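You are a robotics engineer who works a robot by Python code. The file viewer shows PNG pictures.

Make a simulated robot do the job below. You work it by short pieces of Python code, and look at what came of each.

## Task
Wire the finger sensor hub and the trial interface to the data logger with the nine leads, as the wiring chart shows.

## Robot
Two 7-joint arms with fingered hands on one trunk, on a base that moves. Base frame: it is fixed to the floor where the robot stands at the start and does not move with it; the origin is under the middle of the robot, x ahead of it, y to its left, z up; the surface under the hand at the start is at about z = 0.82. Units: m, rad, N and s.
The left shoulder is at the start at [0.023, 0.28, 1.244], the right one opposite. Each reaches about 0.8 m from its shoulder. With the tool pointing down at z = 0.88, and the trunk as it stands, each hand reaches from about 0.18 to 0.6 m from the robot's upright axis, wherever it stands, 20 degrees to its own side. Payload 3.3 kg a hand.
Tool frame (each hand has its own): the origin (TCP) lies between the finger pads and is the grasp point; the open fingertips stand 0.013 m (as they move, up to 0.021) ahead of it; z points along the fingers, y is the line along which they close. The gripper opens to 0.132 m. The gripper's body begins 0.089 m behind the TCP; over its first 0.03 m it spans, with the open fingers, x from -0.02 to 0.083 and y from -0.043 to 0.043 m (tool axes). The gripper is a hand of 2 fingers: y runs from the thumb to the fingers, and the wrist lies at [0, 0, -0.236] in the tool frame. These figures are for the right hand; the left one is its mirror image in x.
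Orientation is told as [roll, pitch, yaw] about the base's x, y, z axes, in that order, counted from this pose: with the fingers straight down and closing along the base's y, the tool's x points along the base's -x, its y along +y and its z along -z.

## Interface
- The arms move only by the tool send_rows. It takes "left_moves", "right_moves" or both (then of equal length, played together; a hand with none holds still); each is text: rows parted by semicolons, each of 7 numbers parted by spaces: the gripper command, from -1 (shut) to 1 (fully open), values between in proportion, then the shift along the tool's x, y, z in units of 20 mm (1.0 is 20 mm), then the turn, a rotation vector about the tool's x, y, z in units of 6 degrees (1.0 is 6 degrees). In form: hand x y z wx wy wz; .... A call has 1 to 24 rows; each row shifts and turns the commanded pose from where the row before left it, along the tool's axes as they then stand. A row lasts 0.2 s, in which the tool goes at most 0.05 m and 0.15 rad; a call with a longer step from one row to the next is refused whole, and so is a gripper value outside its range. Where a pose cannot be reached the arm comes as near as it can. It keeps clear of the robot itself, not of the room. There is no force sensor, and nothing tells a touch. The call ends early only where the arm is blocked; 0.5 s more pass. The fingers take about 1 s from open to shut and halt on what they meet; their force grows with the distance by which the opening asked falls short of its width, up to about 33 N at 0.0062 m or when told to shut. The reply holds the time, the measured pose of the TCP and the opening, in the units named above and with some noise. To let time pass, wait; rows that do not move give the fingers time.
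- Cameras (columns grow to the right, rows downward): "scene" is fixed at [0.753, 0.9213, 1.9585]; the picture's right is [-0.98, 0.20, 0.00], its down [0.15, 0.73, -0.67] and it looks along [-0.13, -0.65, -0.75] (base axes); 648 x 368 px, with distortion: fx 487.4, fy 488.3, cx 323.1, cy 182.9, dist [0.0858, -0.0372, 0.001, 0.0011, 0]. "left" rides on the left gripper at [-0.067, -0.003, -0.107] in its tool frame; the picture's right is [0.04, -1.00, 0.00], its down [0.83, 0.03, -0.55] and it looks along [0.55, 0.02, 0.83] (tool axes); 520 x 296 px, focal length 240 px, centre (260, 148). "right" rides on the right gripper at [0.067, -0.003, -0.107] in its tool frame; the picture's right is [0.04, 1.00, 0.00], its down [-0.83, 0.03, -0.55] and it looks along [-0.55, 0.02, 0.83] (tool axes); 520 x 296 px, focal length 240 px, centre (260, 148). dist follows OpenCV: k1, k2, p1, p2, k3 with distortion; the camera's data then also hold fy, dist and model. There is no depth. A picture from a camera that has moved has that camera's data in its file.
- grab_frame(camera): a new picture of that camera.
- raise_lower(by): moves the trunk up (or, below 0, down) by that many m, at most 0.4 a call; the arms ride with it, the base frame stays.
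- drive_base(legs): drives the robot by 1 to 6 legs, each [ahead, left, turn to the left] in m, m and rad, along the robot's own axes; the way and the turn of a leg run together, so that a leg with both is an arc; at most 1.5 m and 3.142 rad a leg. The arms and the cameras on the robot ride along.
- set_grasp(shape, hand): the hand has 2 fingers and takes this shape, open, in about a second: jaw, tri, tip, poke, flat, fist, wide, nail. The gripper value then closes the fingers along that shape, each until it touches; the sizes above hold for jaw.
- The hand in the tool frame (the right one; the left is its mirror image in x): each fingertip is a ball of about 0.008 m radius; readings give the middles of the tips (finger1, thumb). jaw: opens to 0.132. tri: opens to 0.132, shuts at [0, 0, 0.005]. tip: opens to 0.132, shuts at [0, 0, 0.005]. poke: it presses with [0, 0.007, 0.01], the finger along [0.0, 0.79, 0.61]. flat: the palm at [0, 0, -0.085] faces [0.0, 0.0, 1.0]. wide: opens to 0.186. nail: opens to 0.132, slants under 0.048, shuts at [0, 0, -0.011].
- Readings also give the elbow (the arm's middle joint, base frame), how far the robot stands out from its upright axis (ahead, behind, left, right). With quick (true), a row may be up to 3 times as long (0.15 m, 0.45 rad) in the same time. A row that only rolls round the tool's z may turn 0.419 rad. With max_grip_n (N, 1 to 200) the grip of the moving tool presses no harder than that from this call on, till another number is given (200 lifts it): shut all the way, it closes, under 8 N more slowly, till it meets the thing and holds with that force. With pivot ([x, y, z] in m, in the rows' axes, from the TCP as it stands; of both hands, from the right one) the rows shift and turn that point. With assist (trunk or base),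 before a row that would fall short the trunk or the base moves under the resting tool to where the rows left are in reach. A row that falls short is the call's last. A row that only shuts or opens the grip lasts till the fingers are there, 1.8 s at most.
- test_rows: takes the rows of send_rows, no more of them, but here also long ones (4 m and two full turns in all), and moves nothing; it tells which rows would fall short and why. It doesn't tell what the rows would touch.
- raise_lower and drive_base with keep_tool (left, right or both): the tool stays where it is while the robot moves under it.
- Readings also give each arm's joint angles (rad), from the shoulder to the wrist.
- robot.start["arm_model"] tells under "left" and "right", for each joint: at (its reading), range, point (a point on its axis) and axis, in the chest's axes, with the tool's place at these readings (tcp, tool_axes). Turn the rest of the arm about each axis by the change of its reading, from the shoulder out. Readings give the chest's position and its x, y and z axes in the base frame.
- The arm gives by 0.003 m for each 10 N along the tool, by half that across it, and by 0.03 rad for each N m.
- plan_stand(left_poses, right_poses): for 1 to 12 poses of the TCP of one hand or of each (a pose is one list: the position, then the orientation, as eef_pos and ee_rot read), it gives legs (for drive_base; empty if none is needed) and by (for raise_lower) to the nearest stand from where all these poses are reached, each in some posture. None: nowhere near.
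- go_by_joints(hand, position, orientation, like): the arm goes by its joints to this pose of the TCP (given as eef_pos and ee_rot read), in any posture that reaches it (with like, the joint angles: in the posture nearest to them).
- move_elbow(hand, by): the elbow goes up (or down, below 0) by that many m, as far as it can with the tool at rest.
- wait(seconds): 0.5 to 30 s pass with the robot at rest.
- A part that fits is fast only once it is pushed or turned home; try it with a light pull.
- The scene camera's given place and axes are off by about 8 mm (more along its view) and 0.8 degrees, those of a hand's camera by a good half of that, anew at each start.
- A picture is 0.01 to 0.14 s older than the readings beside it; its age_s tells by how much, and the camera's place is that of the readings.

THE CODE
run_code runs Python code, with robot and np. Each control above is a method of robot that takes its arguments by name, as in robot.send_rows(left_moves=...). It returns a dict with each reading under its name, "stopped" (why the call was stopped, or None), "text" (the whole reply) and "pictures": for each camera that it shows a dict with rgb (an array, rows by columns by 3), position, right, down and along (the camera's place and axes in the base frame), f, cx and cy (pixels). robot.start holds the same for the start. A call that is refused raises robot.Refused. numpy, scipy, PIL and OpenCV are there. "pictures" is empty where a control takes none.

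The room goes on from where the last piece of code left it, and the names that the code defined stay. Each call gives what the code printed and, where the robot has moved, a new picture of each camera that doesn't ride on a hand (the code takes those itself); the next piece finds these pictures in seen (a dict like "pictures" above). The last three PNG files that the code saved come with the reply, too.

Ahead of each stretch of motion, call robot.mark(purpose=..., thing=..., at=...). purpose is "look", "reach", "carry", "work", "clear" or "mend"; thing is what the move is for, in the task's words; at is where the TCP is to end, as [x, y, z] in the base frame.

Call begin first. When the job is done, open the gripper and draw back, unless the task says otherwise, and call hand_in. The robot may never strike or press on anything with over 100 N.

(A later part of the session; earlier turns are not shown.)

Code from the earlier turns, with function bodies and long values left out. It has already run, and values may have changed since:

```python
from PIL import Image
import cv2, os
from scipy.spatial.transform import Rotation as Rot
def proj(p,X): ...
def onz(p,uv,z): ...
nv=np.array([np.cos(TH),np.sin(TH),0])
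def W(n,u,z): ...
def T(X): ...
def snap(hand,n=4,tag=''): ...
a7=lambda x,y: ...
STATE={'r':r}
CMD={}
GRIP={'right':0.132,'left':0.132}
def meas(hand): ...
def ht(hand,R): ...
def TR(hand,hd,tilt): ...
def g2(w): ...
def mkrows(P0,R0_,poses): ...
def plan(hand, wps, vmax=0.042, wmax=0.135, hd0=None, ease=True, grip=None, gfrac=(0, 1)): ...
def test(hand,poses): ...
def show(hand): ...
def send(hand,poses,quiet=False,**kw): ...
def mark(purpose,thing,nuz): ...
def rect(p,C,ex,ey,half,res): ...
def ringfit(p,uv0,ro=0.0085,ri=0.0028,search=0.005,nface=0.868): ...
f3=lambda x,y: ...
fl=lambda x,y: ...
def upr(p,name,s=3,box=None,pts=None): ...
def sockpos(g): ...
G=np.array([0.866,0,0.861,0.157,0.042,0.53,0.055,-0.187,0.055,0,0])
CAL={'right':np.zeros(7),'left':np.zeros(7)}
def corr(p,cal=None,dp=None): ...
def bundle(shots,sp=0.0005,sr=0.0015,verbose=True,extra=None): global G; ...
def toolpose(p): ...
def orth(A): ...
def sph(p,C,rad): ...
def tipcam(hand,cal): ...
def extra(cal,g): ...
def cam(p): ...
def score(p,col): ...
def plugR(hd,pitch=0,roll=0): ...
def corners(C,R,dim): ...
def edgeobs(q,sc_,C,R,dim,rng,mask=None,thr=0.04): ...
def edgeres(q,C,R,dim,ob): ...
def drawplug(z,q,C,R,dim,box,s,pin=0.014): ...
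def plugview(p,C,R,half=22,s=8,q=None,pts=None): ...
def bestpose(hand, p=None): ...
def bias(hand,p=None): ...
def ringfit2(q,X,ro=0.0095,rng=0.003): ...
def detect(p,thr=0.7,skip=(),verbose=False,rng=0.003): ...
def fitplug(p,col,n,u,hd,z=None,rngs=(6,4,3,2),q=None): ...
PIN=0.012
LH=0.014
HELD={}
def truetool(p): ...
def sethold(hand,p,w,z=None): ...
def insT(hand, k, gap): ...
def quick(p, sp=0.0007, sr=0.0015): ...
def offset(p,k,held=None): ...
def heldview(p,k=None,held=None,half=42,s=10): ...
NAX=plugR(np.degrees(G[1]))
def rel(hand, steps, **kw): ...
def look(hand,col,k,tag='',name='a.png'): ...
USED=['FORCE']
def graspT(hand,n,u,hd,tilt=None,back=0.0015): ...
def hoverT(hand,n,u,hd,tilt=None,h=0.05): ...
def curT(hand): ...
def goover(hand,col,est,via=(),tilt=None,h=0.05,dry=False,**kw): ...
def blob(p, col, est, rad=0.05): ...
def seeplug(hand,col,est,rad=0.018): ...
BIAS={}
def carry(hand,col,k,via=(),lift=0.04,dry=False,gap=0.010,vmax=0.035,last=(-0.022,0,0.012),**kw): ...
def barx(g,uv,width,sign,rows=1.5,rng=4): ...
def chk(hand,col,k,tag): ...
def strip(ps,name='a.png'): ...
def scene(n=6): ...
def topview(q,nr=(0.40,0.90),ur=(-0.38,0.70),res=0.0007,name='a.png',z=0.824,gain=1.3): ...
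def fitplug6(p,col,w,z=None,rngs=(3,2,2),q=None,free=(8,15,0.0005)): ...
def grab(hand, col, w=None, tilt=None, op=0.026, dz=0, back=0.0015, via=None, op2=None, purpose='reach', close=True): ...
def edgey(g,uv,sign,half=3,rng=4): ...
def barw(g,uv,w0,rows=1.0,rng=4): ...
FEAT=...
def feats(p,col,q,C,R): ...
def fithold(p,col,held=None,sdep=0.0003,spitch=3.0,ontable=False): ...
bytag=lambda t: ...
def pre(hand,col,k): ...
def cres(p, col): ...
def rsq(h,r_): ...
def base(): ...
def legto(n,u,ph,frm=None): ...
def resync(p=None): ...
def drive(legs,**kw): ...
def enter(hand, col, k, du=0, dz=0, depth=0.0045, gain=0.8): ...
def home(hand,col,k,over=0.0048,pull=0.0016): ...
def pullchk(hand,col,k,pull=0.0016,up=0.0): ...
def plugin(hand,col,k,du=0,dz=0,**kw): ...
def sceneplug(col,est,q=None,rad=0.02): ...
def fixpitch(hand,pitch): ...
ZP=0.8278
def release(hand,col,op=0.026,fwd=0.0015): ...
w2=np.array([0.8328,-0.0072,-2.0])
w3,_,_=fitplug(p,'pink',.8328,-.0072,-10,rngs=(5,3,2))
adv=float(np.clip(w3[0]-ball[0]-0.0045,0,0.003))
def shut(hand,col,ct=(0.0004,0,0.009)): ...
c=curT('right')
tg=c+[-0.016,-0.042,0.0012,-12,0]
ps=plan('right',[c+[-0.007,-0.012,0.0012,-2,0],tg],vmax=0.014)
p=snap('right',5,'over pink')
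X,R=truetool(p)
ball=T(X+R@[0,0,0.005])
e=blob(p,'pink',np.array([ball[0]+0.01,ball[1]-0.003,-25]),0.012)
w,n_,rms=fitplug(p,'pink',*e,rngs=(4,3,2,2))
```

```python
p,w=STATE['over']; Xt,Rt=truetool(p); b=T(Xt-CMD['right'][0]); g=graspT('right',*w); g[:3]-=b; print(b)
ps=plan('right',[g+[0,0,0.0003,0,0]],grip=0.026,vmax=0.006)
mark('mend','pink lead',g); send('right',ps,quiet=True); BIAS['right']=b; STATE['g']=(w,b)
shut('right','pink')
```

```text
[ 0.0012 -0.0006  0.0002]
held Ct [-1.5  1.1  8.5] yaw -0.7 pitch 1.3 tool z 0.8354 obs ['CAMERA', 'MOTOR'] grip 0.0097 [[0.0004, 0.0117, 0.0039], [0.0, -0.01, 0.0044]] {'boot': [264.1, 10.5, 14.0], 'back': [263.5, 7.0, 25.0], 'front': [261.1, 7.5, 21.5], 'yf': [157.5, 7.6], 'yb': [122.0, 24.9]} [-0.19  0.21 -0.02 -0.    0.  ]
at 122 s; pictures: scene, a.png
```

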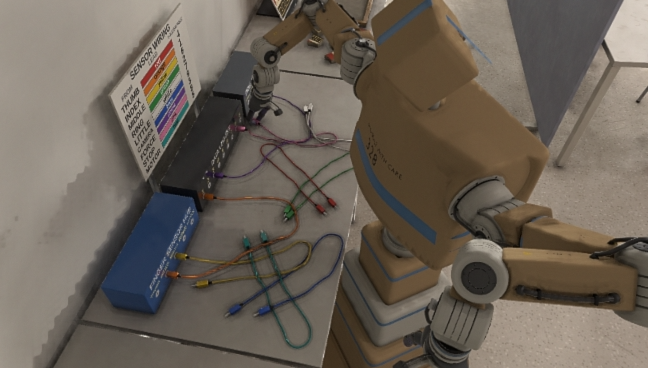

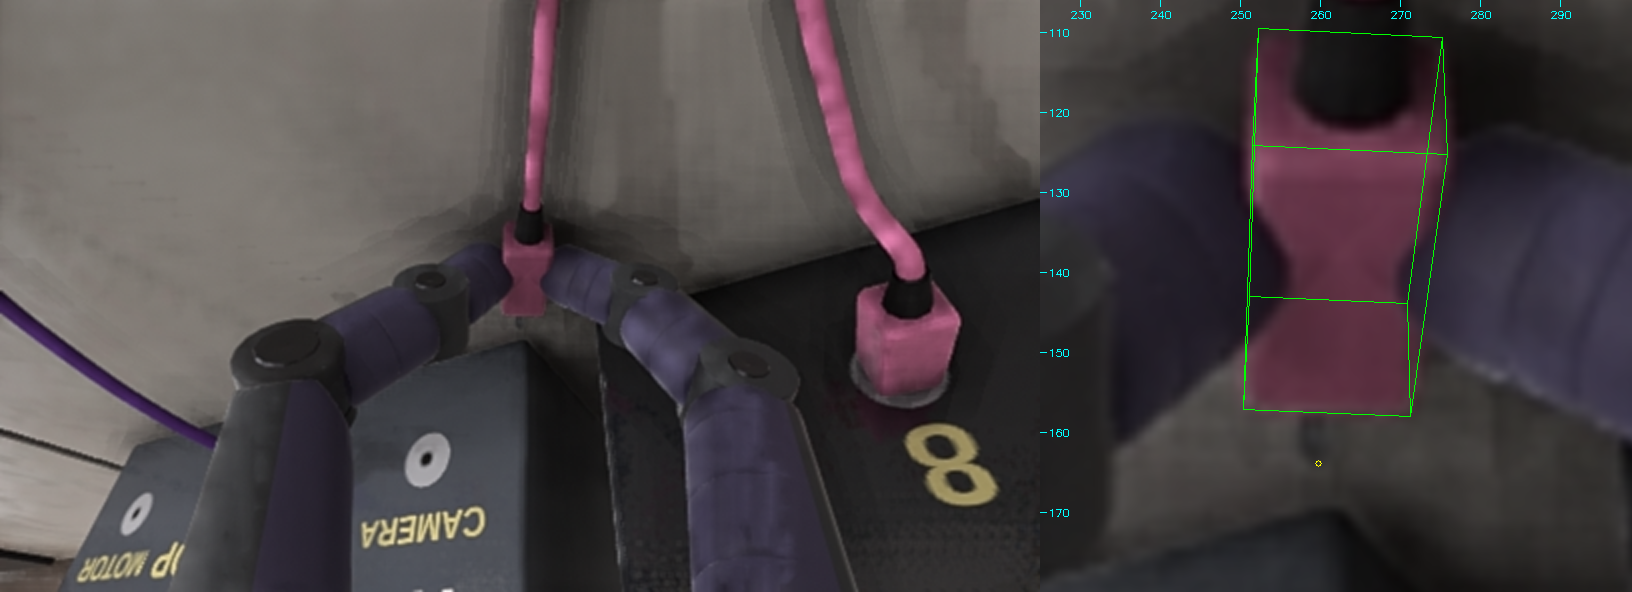

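```python
c=curT('right')
carry('right','pink','STOP',lift=0,via=[c+[-0.008,-0.006,0.03,2,0],(0.80,-0.15,0.902,-18,17),(0.803,-0.21,0.886,-4,17)],gap=0.012,last=None,vmax=0.03)
topview(scene(6),(0.45,0.9),(-0.3,0.3),0.0005,'b.png')
```

```text
right t 124.4 pos [ 0.8257 -0.2158  0.8687] hd,tilt [ 0.9 17. ] meas-cmd mm [2.5 1.6 0.9] deg [ 0.1 -0.2 -0. ] grip 0.0102 q [ 1.66  1.98 -1.99  1.23 -0.94  0.11 -0.08] stopped None
obs ['CAMERA', 'STOP'] res 0.02 slip [ 0.2 -0.4 -0.1 -0.5 10.5] tip mm [-11.4   0.9   4.8] ang [-0.5 10.7] bias [ 2.   0.3 -0.1] dp [ 0.1 -0.7  0.4  0.2 -0.2 -0.3]
{'boot': [264.7, 19.1, 13.4], 'back': [264.3, 12.1, 24.2], 'front': [261.4, 9.4, 23.0], 'yf': [160.3, 9.5], 'yb': [118.3, 21.9]} [-0.13  0.12  0.   -0.16  0.14] [[0.0004, 0.0117, 0.0039], [0.0, -0.0089, 0.002]]
at 124 s; pictures: scene, a.png, b.png
```

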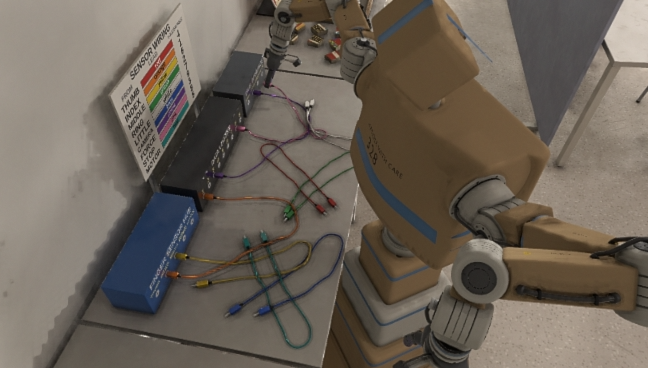

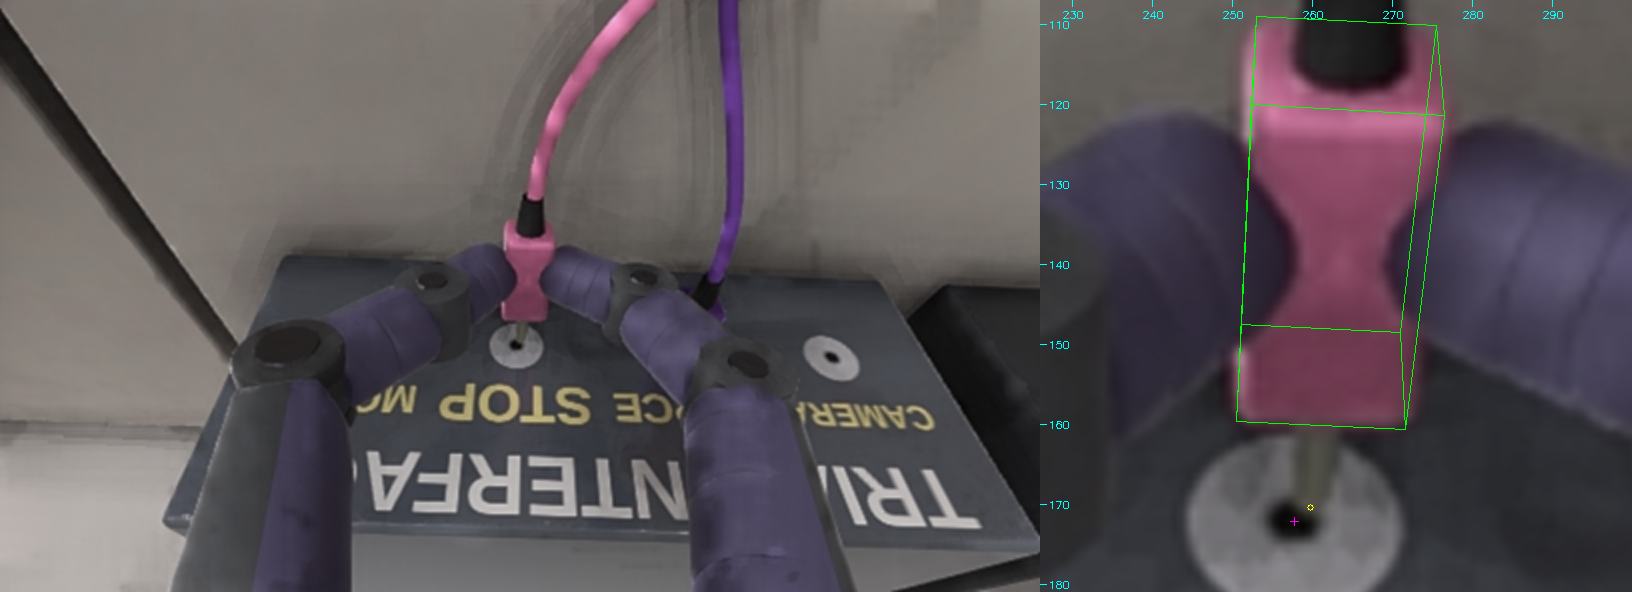

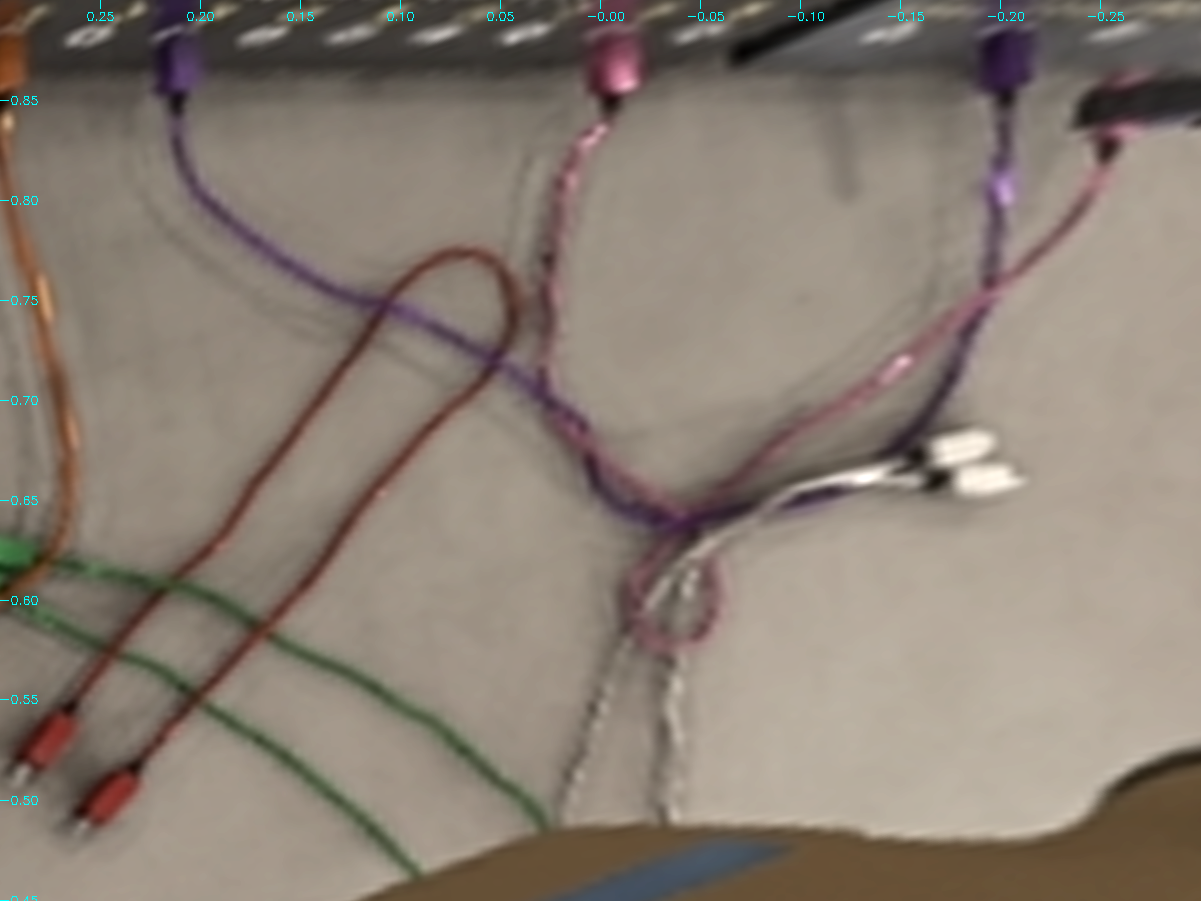

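```python
def level(hand,col,k,gap=0.007,gain=0.9):
    p,h,o,a=STATE['pre']; HELD[hand]=h
    Xt,Rt=truetool(p); Xc,Rc_=CMD[hand]
    tip=Xt+Rt@(h[0]+h[1][:,0]*(LH+PIN)); rv=np.cross(Rt@h[1][:,0],NAX[:,0])*gain; n_=max(2,int(np.ceil(np.linalg.norm(rv)/0.09))); ps=[]
    for f in np.arange(1,n_+1)/n_:
        Df=Rot.from_rotvec(rv*f).as_matrix(); tgt=sockpos(G)[k]+NAX@(o*(1-f)+f*np.array([-gap,0,0])); ps.append((tgt+Df@(Xt-tip)-(Xt-Xc),Df@Rc_,GRIP[hand]))
    send(hand,ps); pre(hand,col,k)
level('right','pink','STOP')
```

```text
right t 125.2 pos [ 0.8283 -0.2176  0.8659] hd,tilt [1.5 7.2] meas-cmd mm [-0.1  1.  -2. ] deg [0.2 0.  0. ] grip 0.0102 q [ 1.57  1.74 -2.01  0.92 -1.07  0.3  -0.12] stopped None
obs ['CAMERA', 'STOP'] res 0.01 slip [-0.1  0.1 -0.  -0.2  0.5] tip mm [-8.9 -0.9 -0.8] ang [-0.3  1.5] bias [ 0.2 -0.3 -1.1] dp [ 0.1  0.7  0.2  0.1 -0.1  0.2]
{'boot': [264.6, 21.9, 13.2], 'back': [264.2, 13.6, 24.2], 'front': [261.2, 9.0, 22.8], 'yf': [160.1, 8.7], 'yb': [118.2, 22.8]} [-0.1   0.1  -0.01 -0.01  0.01] [[0.0004, 0.0117, 0.0039], [0.0, -0.0089, 0.002]]
at 125 s; pictures: scene, a.png
```

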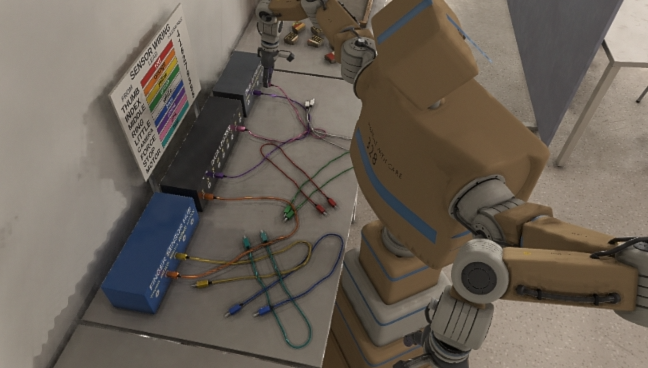

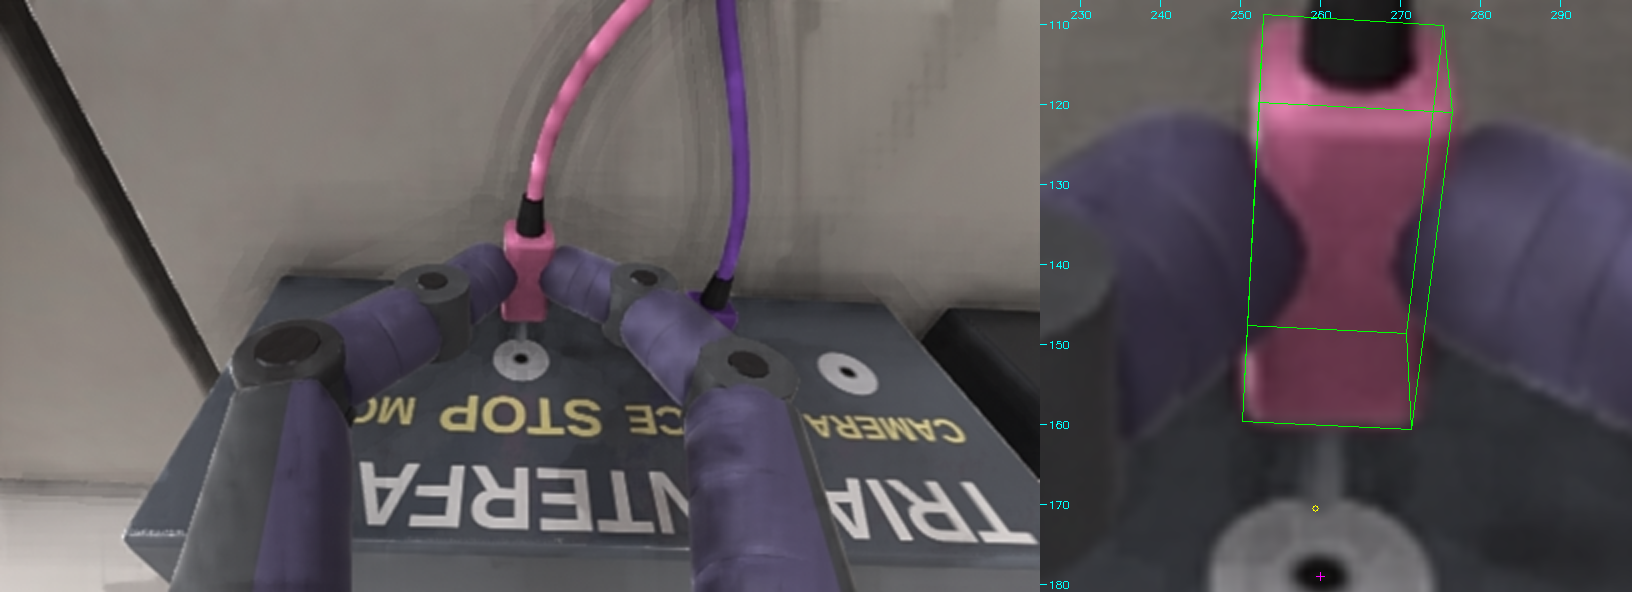

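```python
_cres0=cres
def cres(p,col):
    # ring showing beyond the plug, scaled to the usual view angle (5.4 = flush)
    Ct,Rt=HELD[p['hand']]; d=Ct+Rt@FEAT['yf']-tipcam(p['hand'],CAL[p['hand']])['position']; d/=np.linalg.norm(d); ang=np.arcsin(-d@Rt[:,2])
    h,_=fithold(p,col); q=tipcam(p['hand'],CAL[p['hand']]); yf=STATE['feat']['yf'][0]; x=proj(q,h[0]+h[1]@FEAT['yf'])[0,0]
    y,s=edgey(np.log(p['rgb'].astype(float)[:,:,0]+8)*40,(x,yf+7.0),-1,1.5,rng=4.5)
    return round(float(y-yf)*np.cos(np.radians(38))/np.cos(ang),1)
print(plugin('right','pink','STOP',du=-0.0004,dz=0.0003))
```

```text
enter obs ['CAMERA'] tip mm [ 4.1 -0.5  0.6] lag [-0.4 -0.2  0.8] lag(read) [-0.7 -0.2  0.2] grip 0.0098
slip at entry [-0.   0.3  0.   0.2 -0.8]
home obs ['CAMERA', 'MOTOR'] tip mm [12.8 -0.8 -0.4] lag [-4.4 -0.5  0.8] lag(read) [-5.9  0.1  0.7] grip 0.0099
ring 6.3
home obs ['CAMERA', 'MOTOR'] tip mm [13.1 -0.6 -0.6] lag [-6.1 -0.3  1.5] lag(read) [-7.6  0.4  1.5] grip 0.0099
ring 5.5
pull obs ['CAMERA', 'MOTOR'] tip mm [12.3  0.  -0.1] lag [1.3 0.4 0.8] lag(read) [0.6 0.7 1.5] grip 0.0098
ring after pull 6.1
False
at 129 s; pictures: scene, a.png
```

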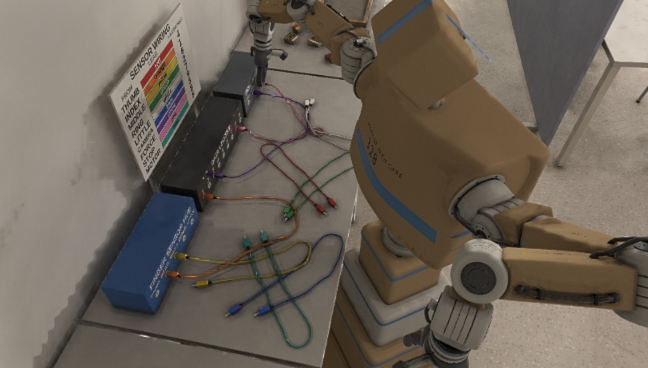

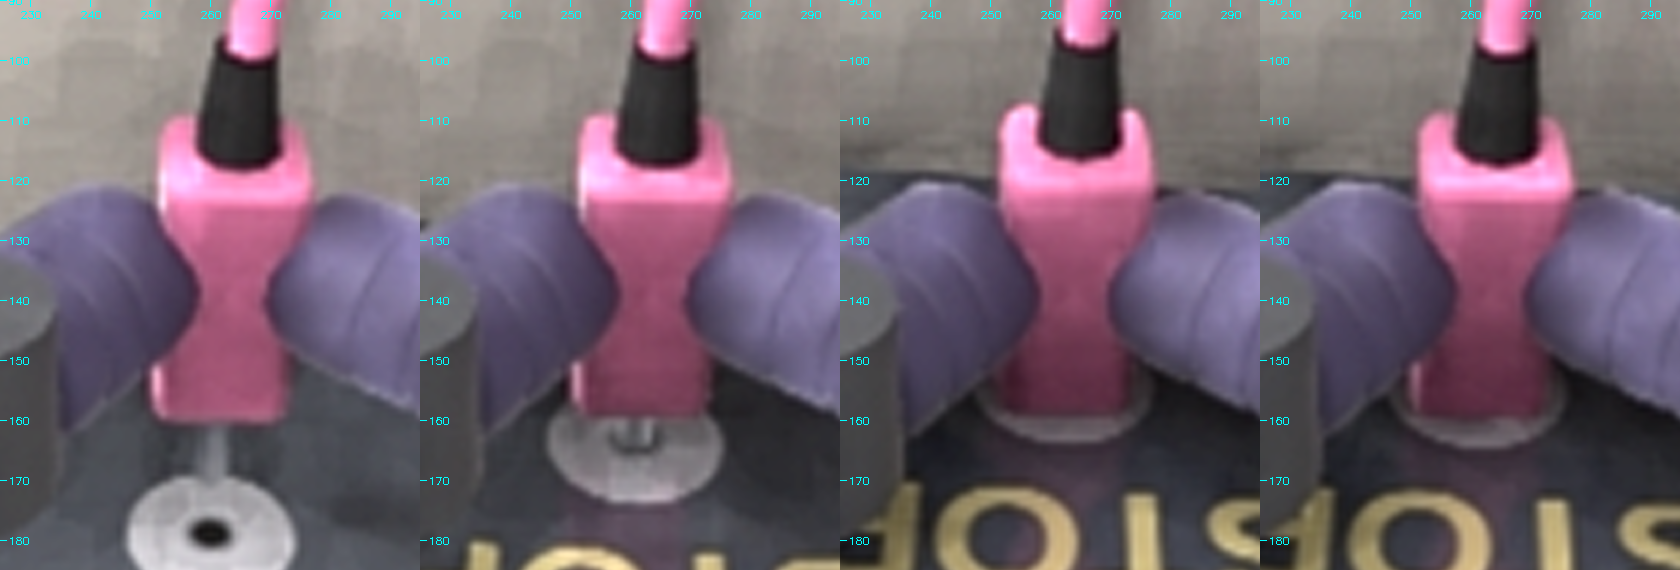

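```python
up=release('right','pink',fwd=0.0018)
p=snap('right',5,'released'); print('ring released',cres(p,'pink')); strip([STATE['home'][0],STATE['pull'][0],p],'b.png')
ew=np.array([0.659,-0.186,-85.])
w=goover('right','white',ew,via=[up+[0,0,0.006,0,0],(0.745,-0.19,0.915,-40,13)],h=0.06)
p,w=STATE['over']; topview(cam(p),(0.6,0.75),(-0.25,-0.08),0.00017,'c.png',z=0.83,gain=1.0)
```

```text
ring released 6.3
right t 133.0 pos [ 0.6588 -0.1684  0.8951] hd,tilt [-85.1  17.9] meas-cmd mm [ 0.9 -0.5 -0.3] deg [ 0.1 -0.3 -0.1] grip 0.0306 q [ 1.2   2.18 -1.73  2.14 -1.19 -0.34  2.07] stopped None
plug [  0.6753  -0.1805 -80.4764] n 60 rms 0.34 moved [16.3  5.5  4.5] obs ['MOTOR']
at 133 s; pictures: scene, b.png, a.png, c.png
```

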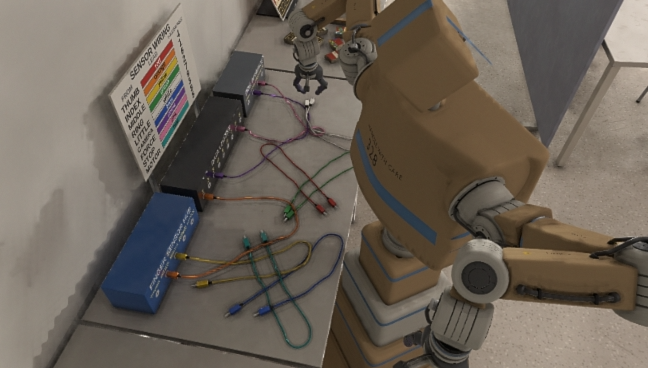

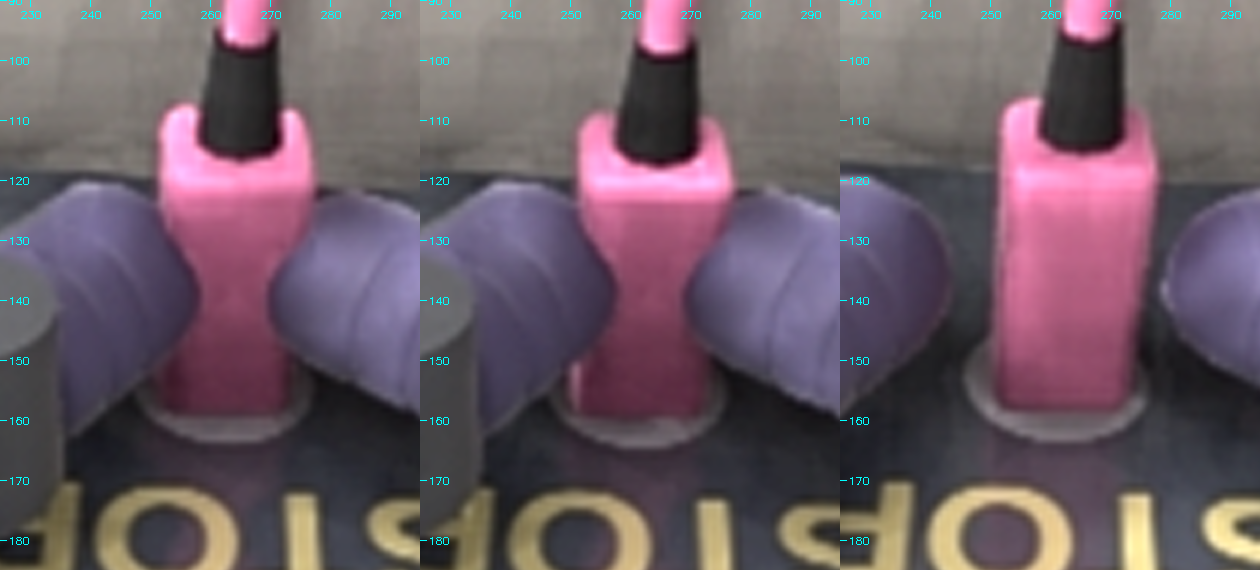

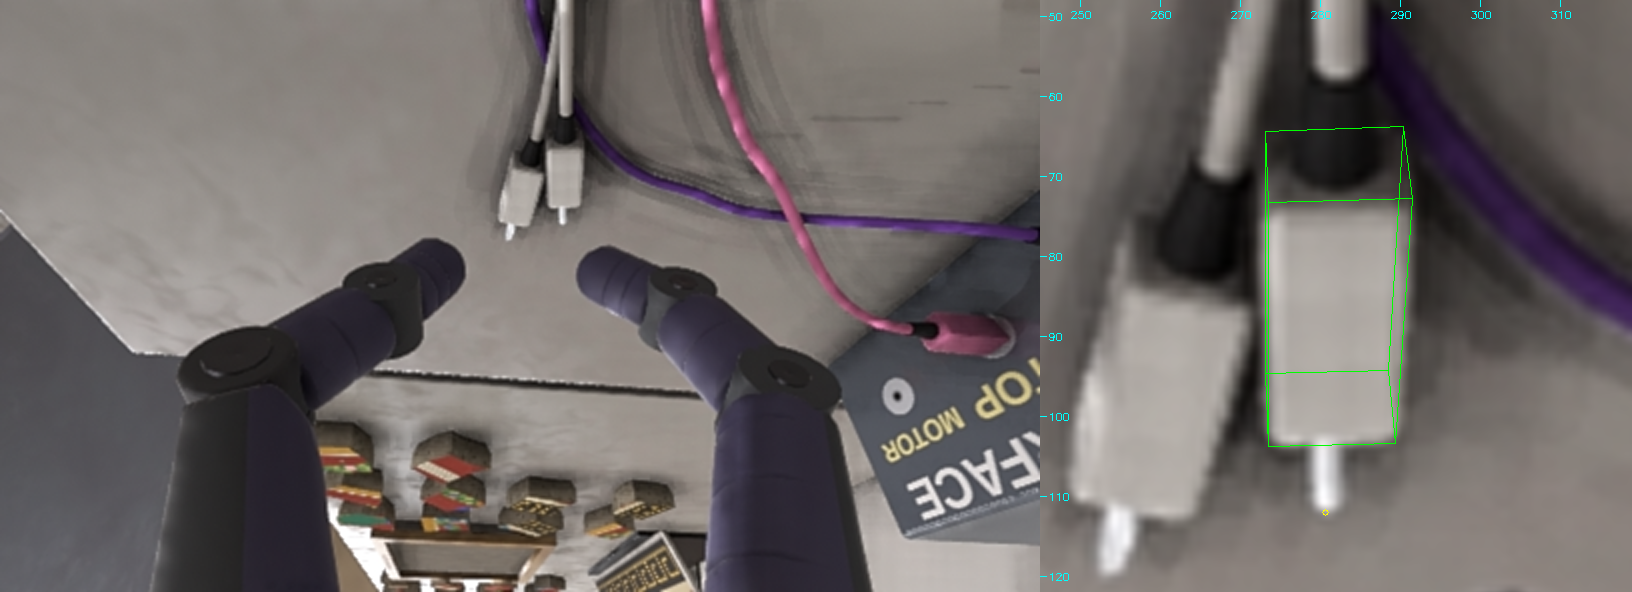

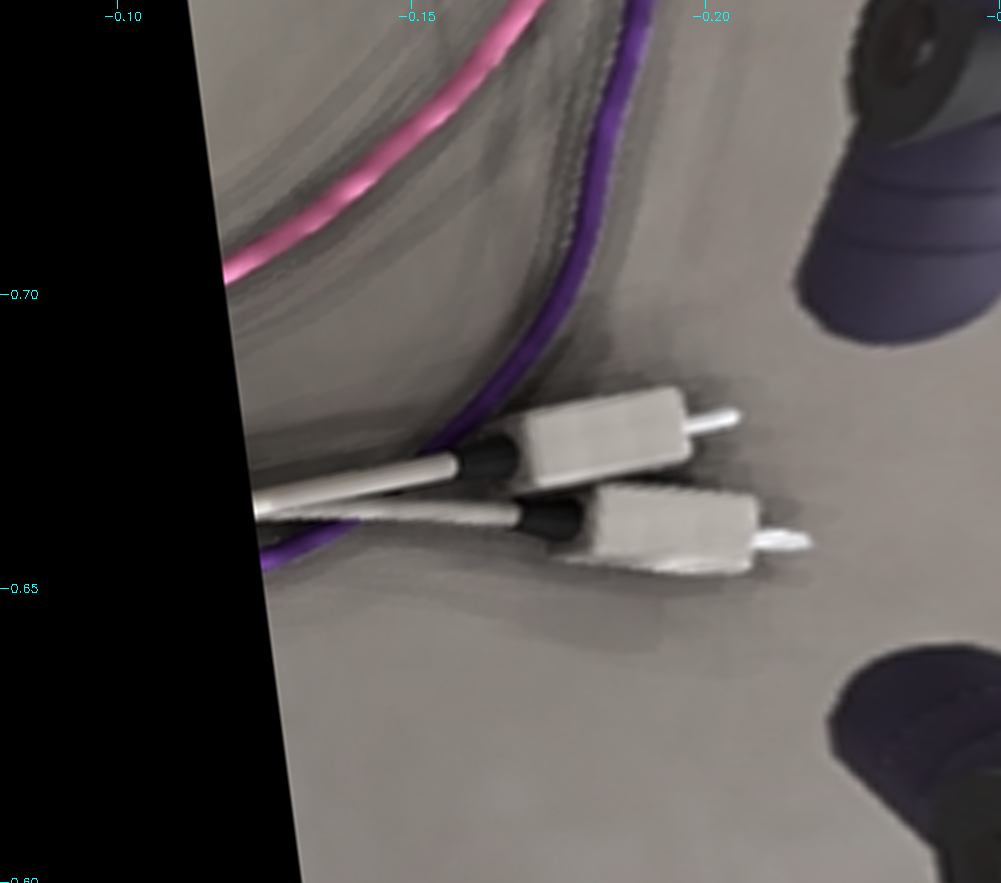

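```python
def scoop(hand,col,w,path,purpose='reach',tilt=None,back=0.0):
    # path: (along,left,up,opening) in the plug's axes, the last is the grasp
    p,_=STATE['over']; Xt,Rt=truetool(p); Xm,Rm=meas(hand); b=T(Xt-CMD[hand][0])
    if len(p.get('obs',{}))<2: b[2]=T((Xt+Xm)/2-CMD[hand][0])[2]
    g=graspT(hand,*w,tilt,back); g[:3]-=b; g[3]-=(ht(hand,Rt)[0]-ht(hand,CMD[hand][1])[0]+180)%360-180; c=curT(hand); g[3]+=360*round((c[3]-g[3])/360)
    cs,sn=np.cos(np.radians(g[3])),np.sin(np.radians(g[3])); off=lambda a,l,u:g+[a*cs-l*sn,a*sn+l*cs,u,0,0]
    ps=plan(hand,[off(*path[0][:3])],grip=path[0][3],gfrac=(0,0.6),vmax=0.025); R=ps[-1][1]
    ps+=[(W(*off(*s[:3])[:3]),R,s[3]) for s in path[1:]]
    mark(purpose,col+' lead',g); r=send(hand,ps,quiet=True); BIAS[hand]=b; STATE['g']=(w,b)
    print('down: high by mm',round((T(meas(hand)[0]-CMD[hand][0])[2]-b[2])*1e3,1),r[hand+'_fingertips'])
    p=snap(hand,5,'down'); upr(p,'a.png',4,(130,40,390,230))
p,w=STATE['over']; print(fitplug(p,'white',.6595,-.1925,-92,rngs=(3,2,2)))
scoop('right','white',w,[(0.035,0.0155,0.018,0.036),(0.035,0.0155,0.006,0.036),(0.035,0.0155,0.0007,0.036),(0.035,0.012,0.0005,0.036),(0.034,0.002,0.0005,0.036),(0.033,-0.007,0.0005,0.036),(0.032,-0.007,0.0005,0.033),(0.026,0.002,0.0005,0.027),(0.017,0.001,0.0004,0.024),(0.008,0.0005,0.0002,0.023),(0,0,0,0.023)])
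```

```text
(array([  0.6603,  -0.1918, -94.9493]), 49, np.float64(0.2075093135213798))
down: high by mm -0.3 [[0.0002, 0.019, 0.005], [-0.0007, -0.02, 0.0049]]
at 136 s; pictures: scene, a.png
```

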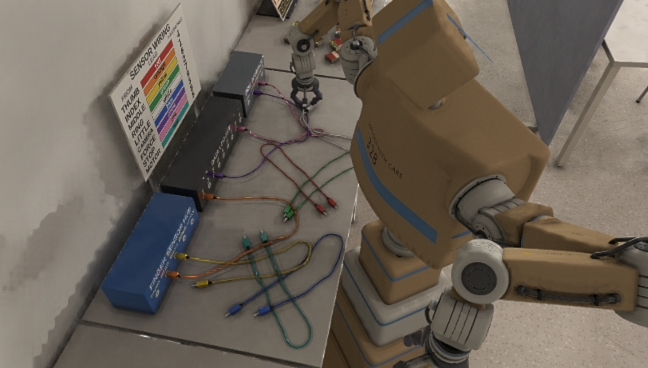

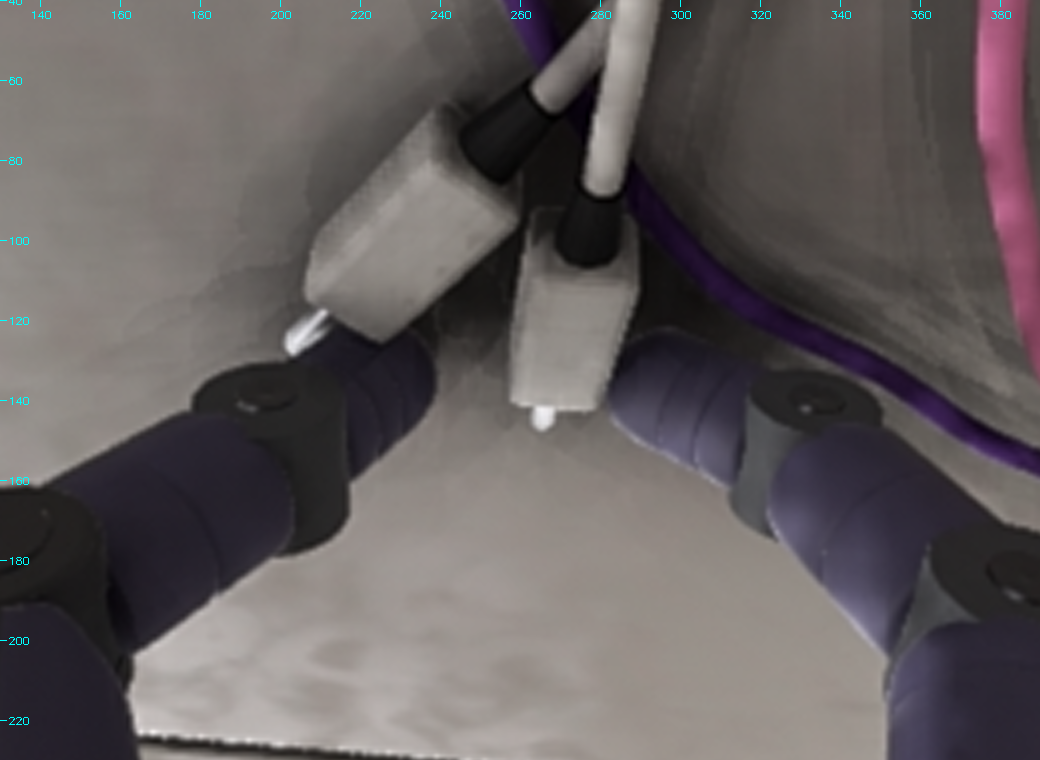

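```python
import inspect
p=snap('right',3,'downA')
print(curT('right'))
upr(p,'a.png',2)
```

```text
[  0.675   -0.1773   0.8359 -80.4777  18.    ]
at 136 s; pictures: a.png
```

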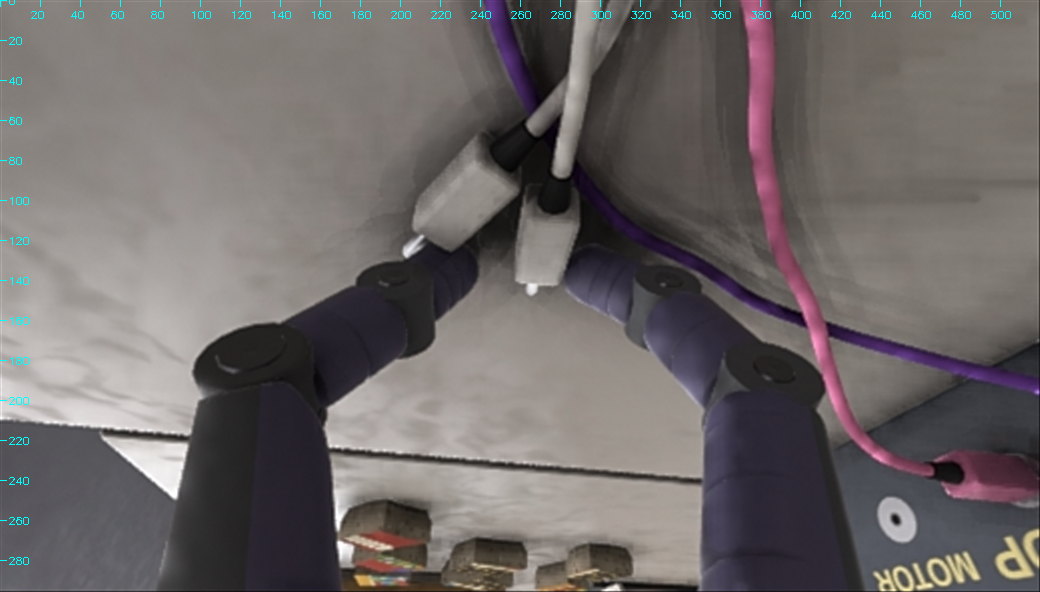

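```python
p=bytag('downA'); detect(p,skip=USED); quick(p); print(list(p.get('obs',{})))
Xt,Rt=truetool(p); print(T(Xt),ht('right',Rt), T(meas('right')[0]))
q=cam(p)
def px2t(q,x,y,z):
    return T(onz(q,np.array([[x,y]],float),z)[0]) if False else None
```

```text
['MOTOR']
[ 0.6753 -0.1773  0.8358] (np.float64(-80.31288311163289), np.float64(18.067597707774546)) [ 0.6766 -0.1766  0.8351]
at 136 s; pictures: none, as the robot has not moved
```

```python
ZT=0.8338
pts=np.array([[269,142],[276,106],[216,116],[251,81]],float)
Q=np.array([T(x) for x in onz(q,pts,ZT)]); print(Q.round(4))
a=Q[0]-Q[1]; cA=(Q[0]+Q[1])/2; hA=np.degrees(np.arctan2(a[1],a[0])); print(cA,hA,np.linalg.norm(a))
b=Q[2]-Q[3]; cB=(Q[2]+Q[3])/2; hB=np.degrees(np.arctan2(b[1],b[0])); print(cB,hB,np.linalg.norm(b))
wA,n_,rms=fitplug(p,'white',cA[0],cA[1],hA,rngs=(3,2,2)); print(wA,n_,rms)
wB,n_,rms=fitplug(p,'white',cB[0],cB[1],hB,rngs=(3,2,2)); print(wB,n_,rms)
Image.fromarray(np.hstack([plugview(p,W(wA[0],wA[1],ZP),plugR(wA[2]),45,6),plugview(p,W(wB[0],wB[1],ZP),plugR(wB[2]),45,6)])).save('a.png')
print(graspT('right',*wA), curT('right'))
topview(scene(6),name='b.png');
```

```text
[[ 0.6808 -0.1799  0.8338]
 [ 0.6779 -0.1538  0.8338]
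 [ 0.6508 -0.1664  0.8338]
 [ 0.664  -0.1427  0.8338]]
[ 0.6793 -0.1669  0.8338] -83.65867548703746 0.0262362207834383
[ 0.6574 -0.1546  0.8338] -119.02429553161271 0.027158729976882005
[  0.6794  -0.1671 -84.9362] 80 0.6473022162279489
[   0.6587   -0.1559 -120.0743] 82 0.4582900327514415
[  0.6797  -0.1638   0.8354 -84.9362  18.    ] [  0.675   -0.1773   0.8359 -80.4777  18.    ]
at 136 s; pictures: a.png, b.png
```

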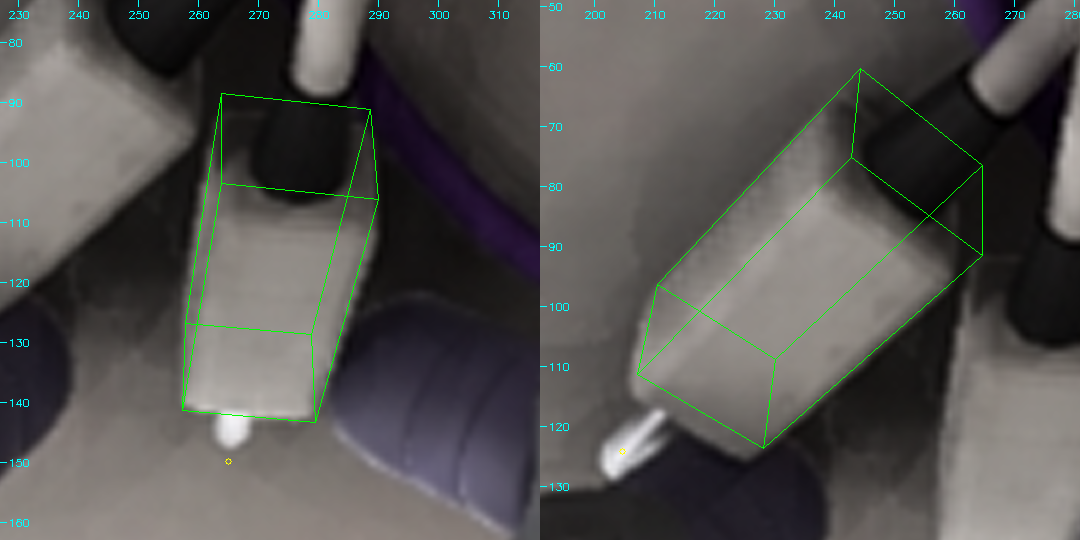

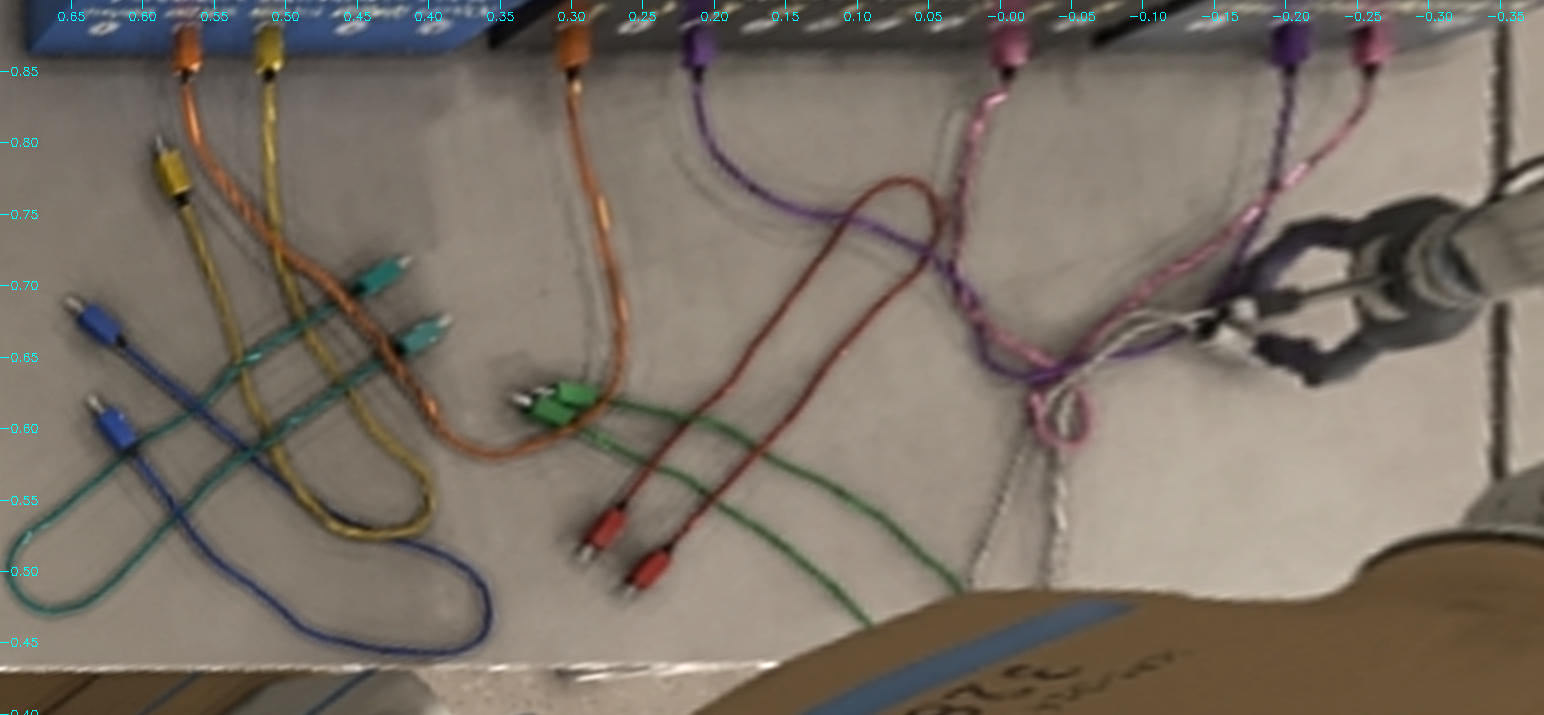

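```python
wA=np.array([0.6795,-0.1677,-84.5]); b=T(Xt-CMD['right'][0])
g=graspT('right',*wA,None,0.0008); g[:3]-=b; g[2]=curT('right')[2]
cs,sn=np.cos(np.radians(g[3])),np.sin(np.radians(g[3])); off=lambda a,l,u:g+[a*cs-l*sn,a*sn+l*cs,u,0,0]
R=TR('right',g[3],g[4])
ps=[(W(*off(0.011,0.0003,0)[:3]),R,0.019),(W(*off(0.005,0.0008,0)[:3]),R,0.019),(W(*off(0,0.0008,0)[:3]),R,0.019)]
mark('reach','white lead',g); r=send('right',ps); STATE['g']=(wA,b); BIAS['right']=b
p=snap('right',4,'down'); upr(p,'a.png',4,(130,40,390,230)); print(r['right_fingertips'])
```

```text
right t 137.4 pos [ 0.6792 -0.1636  0.8358] hd,tilt [-84.6  18. ] meas-cmd mm [-1.   1.4 -0.1] deg [-0.  -0.1 -0.1] grip 0.0184 q [ 1.29  1.99 -2.    1.95 -1.01 -0.41  2.04] stopped None
[[0.0002, 0.0191, 0.0049], [-0.0001, -0.0194, 0.0052]]
at 138 s; pictures: scene, a.png
```

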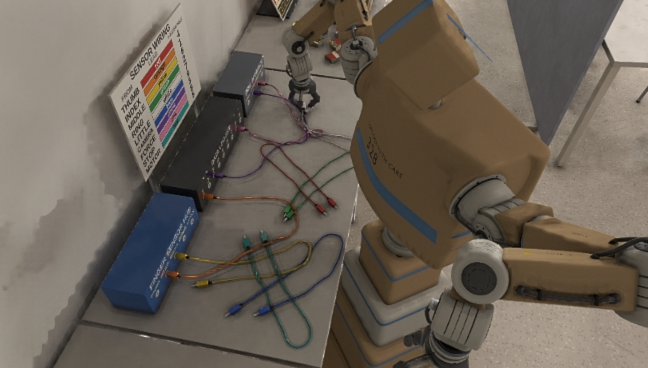

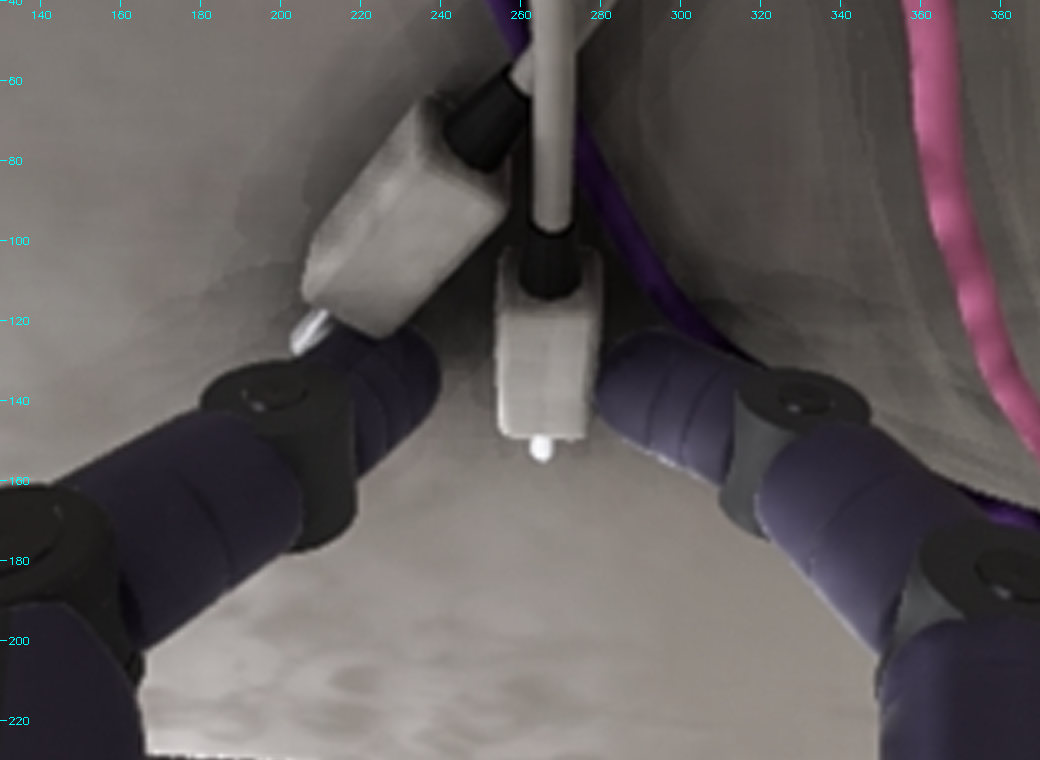

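```python
ps=[(W(*off(-0.0065,0.0022,0)[:3]),R,0.019)]
r=send('right',ps,quiet=True)
STATE['g']=(np.array([0.6815,-0.1595,-84.5]),b)
shut('right','white')
```

```text
held Ct [-0.8 -0.9  8. ] yaw -4.6 pitch -5.5 tool z 0.8352 obs ['MOTOR'] grip 0.0106 [[-0.0001, 0.0106, 0.0042], [0.0, -0.0133, 0.0051]] {'boot': [262.5, 12.8, 15.2], 'back': [260.9, 13.0, 26.2], 'front': [256.5, 31.8, 22.2], 'yf': [155.2, 22.6], 'yb': [124.1, 20.9]} [-0.51  0.54 -0.04 -0.01  0.01]
at 140 s; pictures: scene, a.png
```

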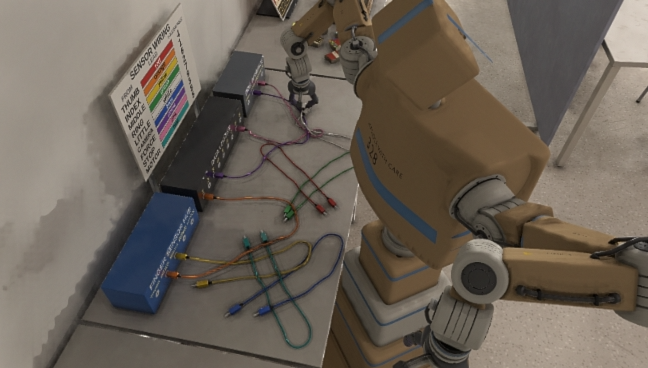

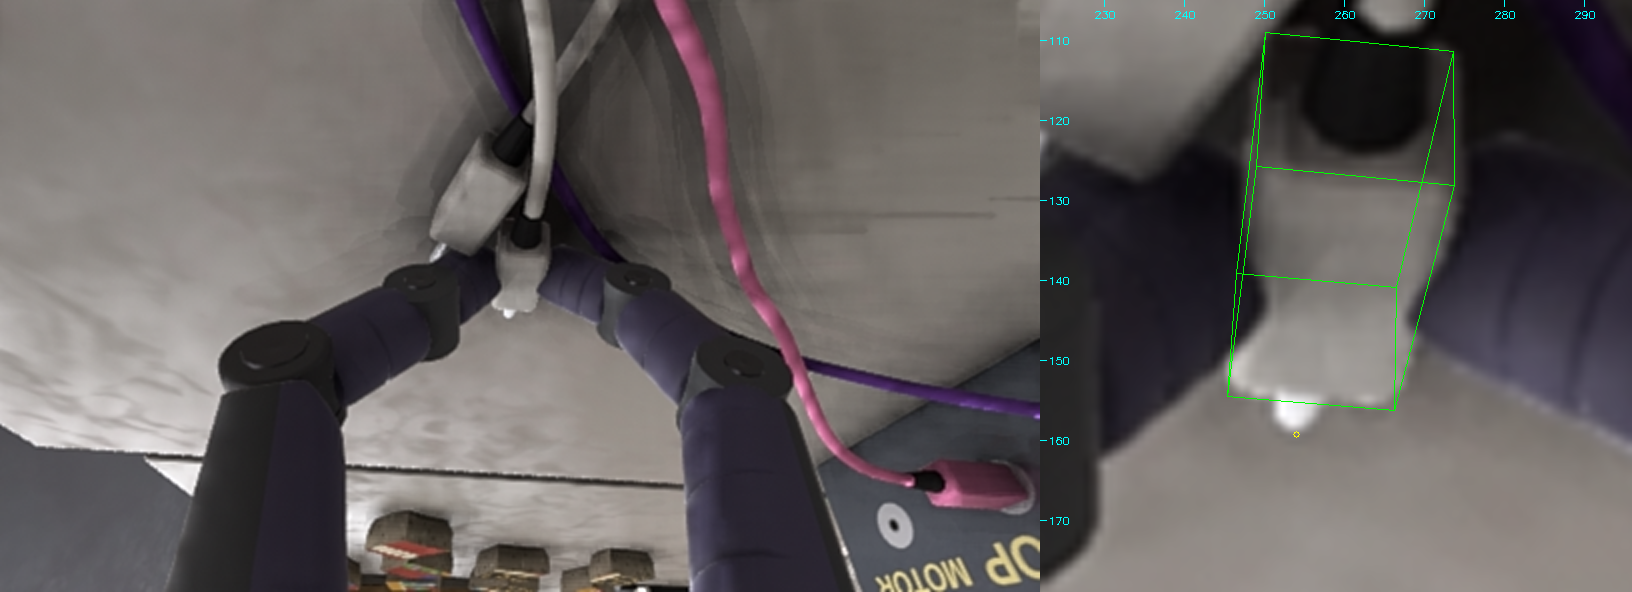

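```python
print(insT('right','7',0.012))
carry('right','white','7',via=[(0.715,-0.075,0.905,-50,18),(0.765,0.03,0.902,-12,16)],lift=0.035,gap=0.012,vmax=0.032)
topview(scene(4),name='b.png');
```

```text
[ 0.8243  0.072   0.8666  4.7605 23.5315]
right t 143.2 pos [0.8251 0.0731 0.8663] hd,tilt [ 4.9 23.8] meas-cmd mm [ 1.2  1.1 -0.4] deg [ 0.3 -0.2  0.1] grip 0.011 q [ 1.03  1.65 -1.51  2.14 -0.85 -0.56  0.88] stopped None
obs ['4', '7', '9'] res 0.06 slip [ 0.2  0.5 -0.   2.2  1.4] tip mm [-11.4   2.4  -0.6] ang [2.2 1.6] bias [ 1.3  1.1 -1. ] dp [-1.1  1.1 -0.   1.1 -0.4 -0.1]
{'boot': [261.5, 26.0, 14.4], 'back': [260.8, 37.6, 25.7], 'front': [257.5, 44.5, 22.8], 'yf': [154.9, 32.7], 'yb': [122.2, 25.7]} [-0.14  0.16 -0.02 -0.01  0.02] [[-0.001, 0.0112, 0.0043], [0.0001, -0.0113, 0.0026]]
at 144 s; pictures: scene, a.png, b.png
```

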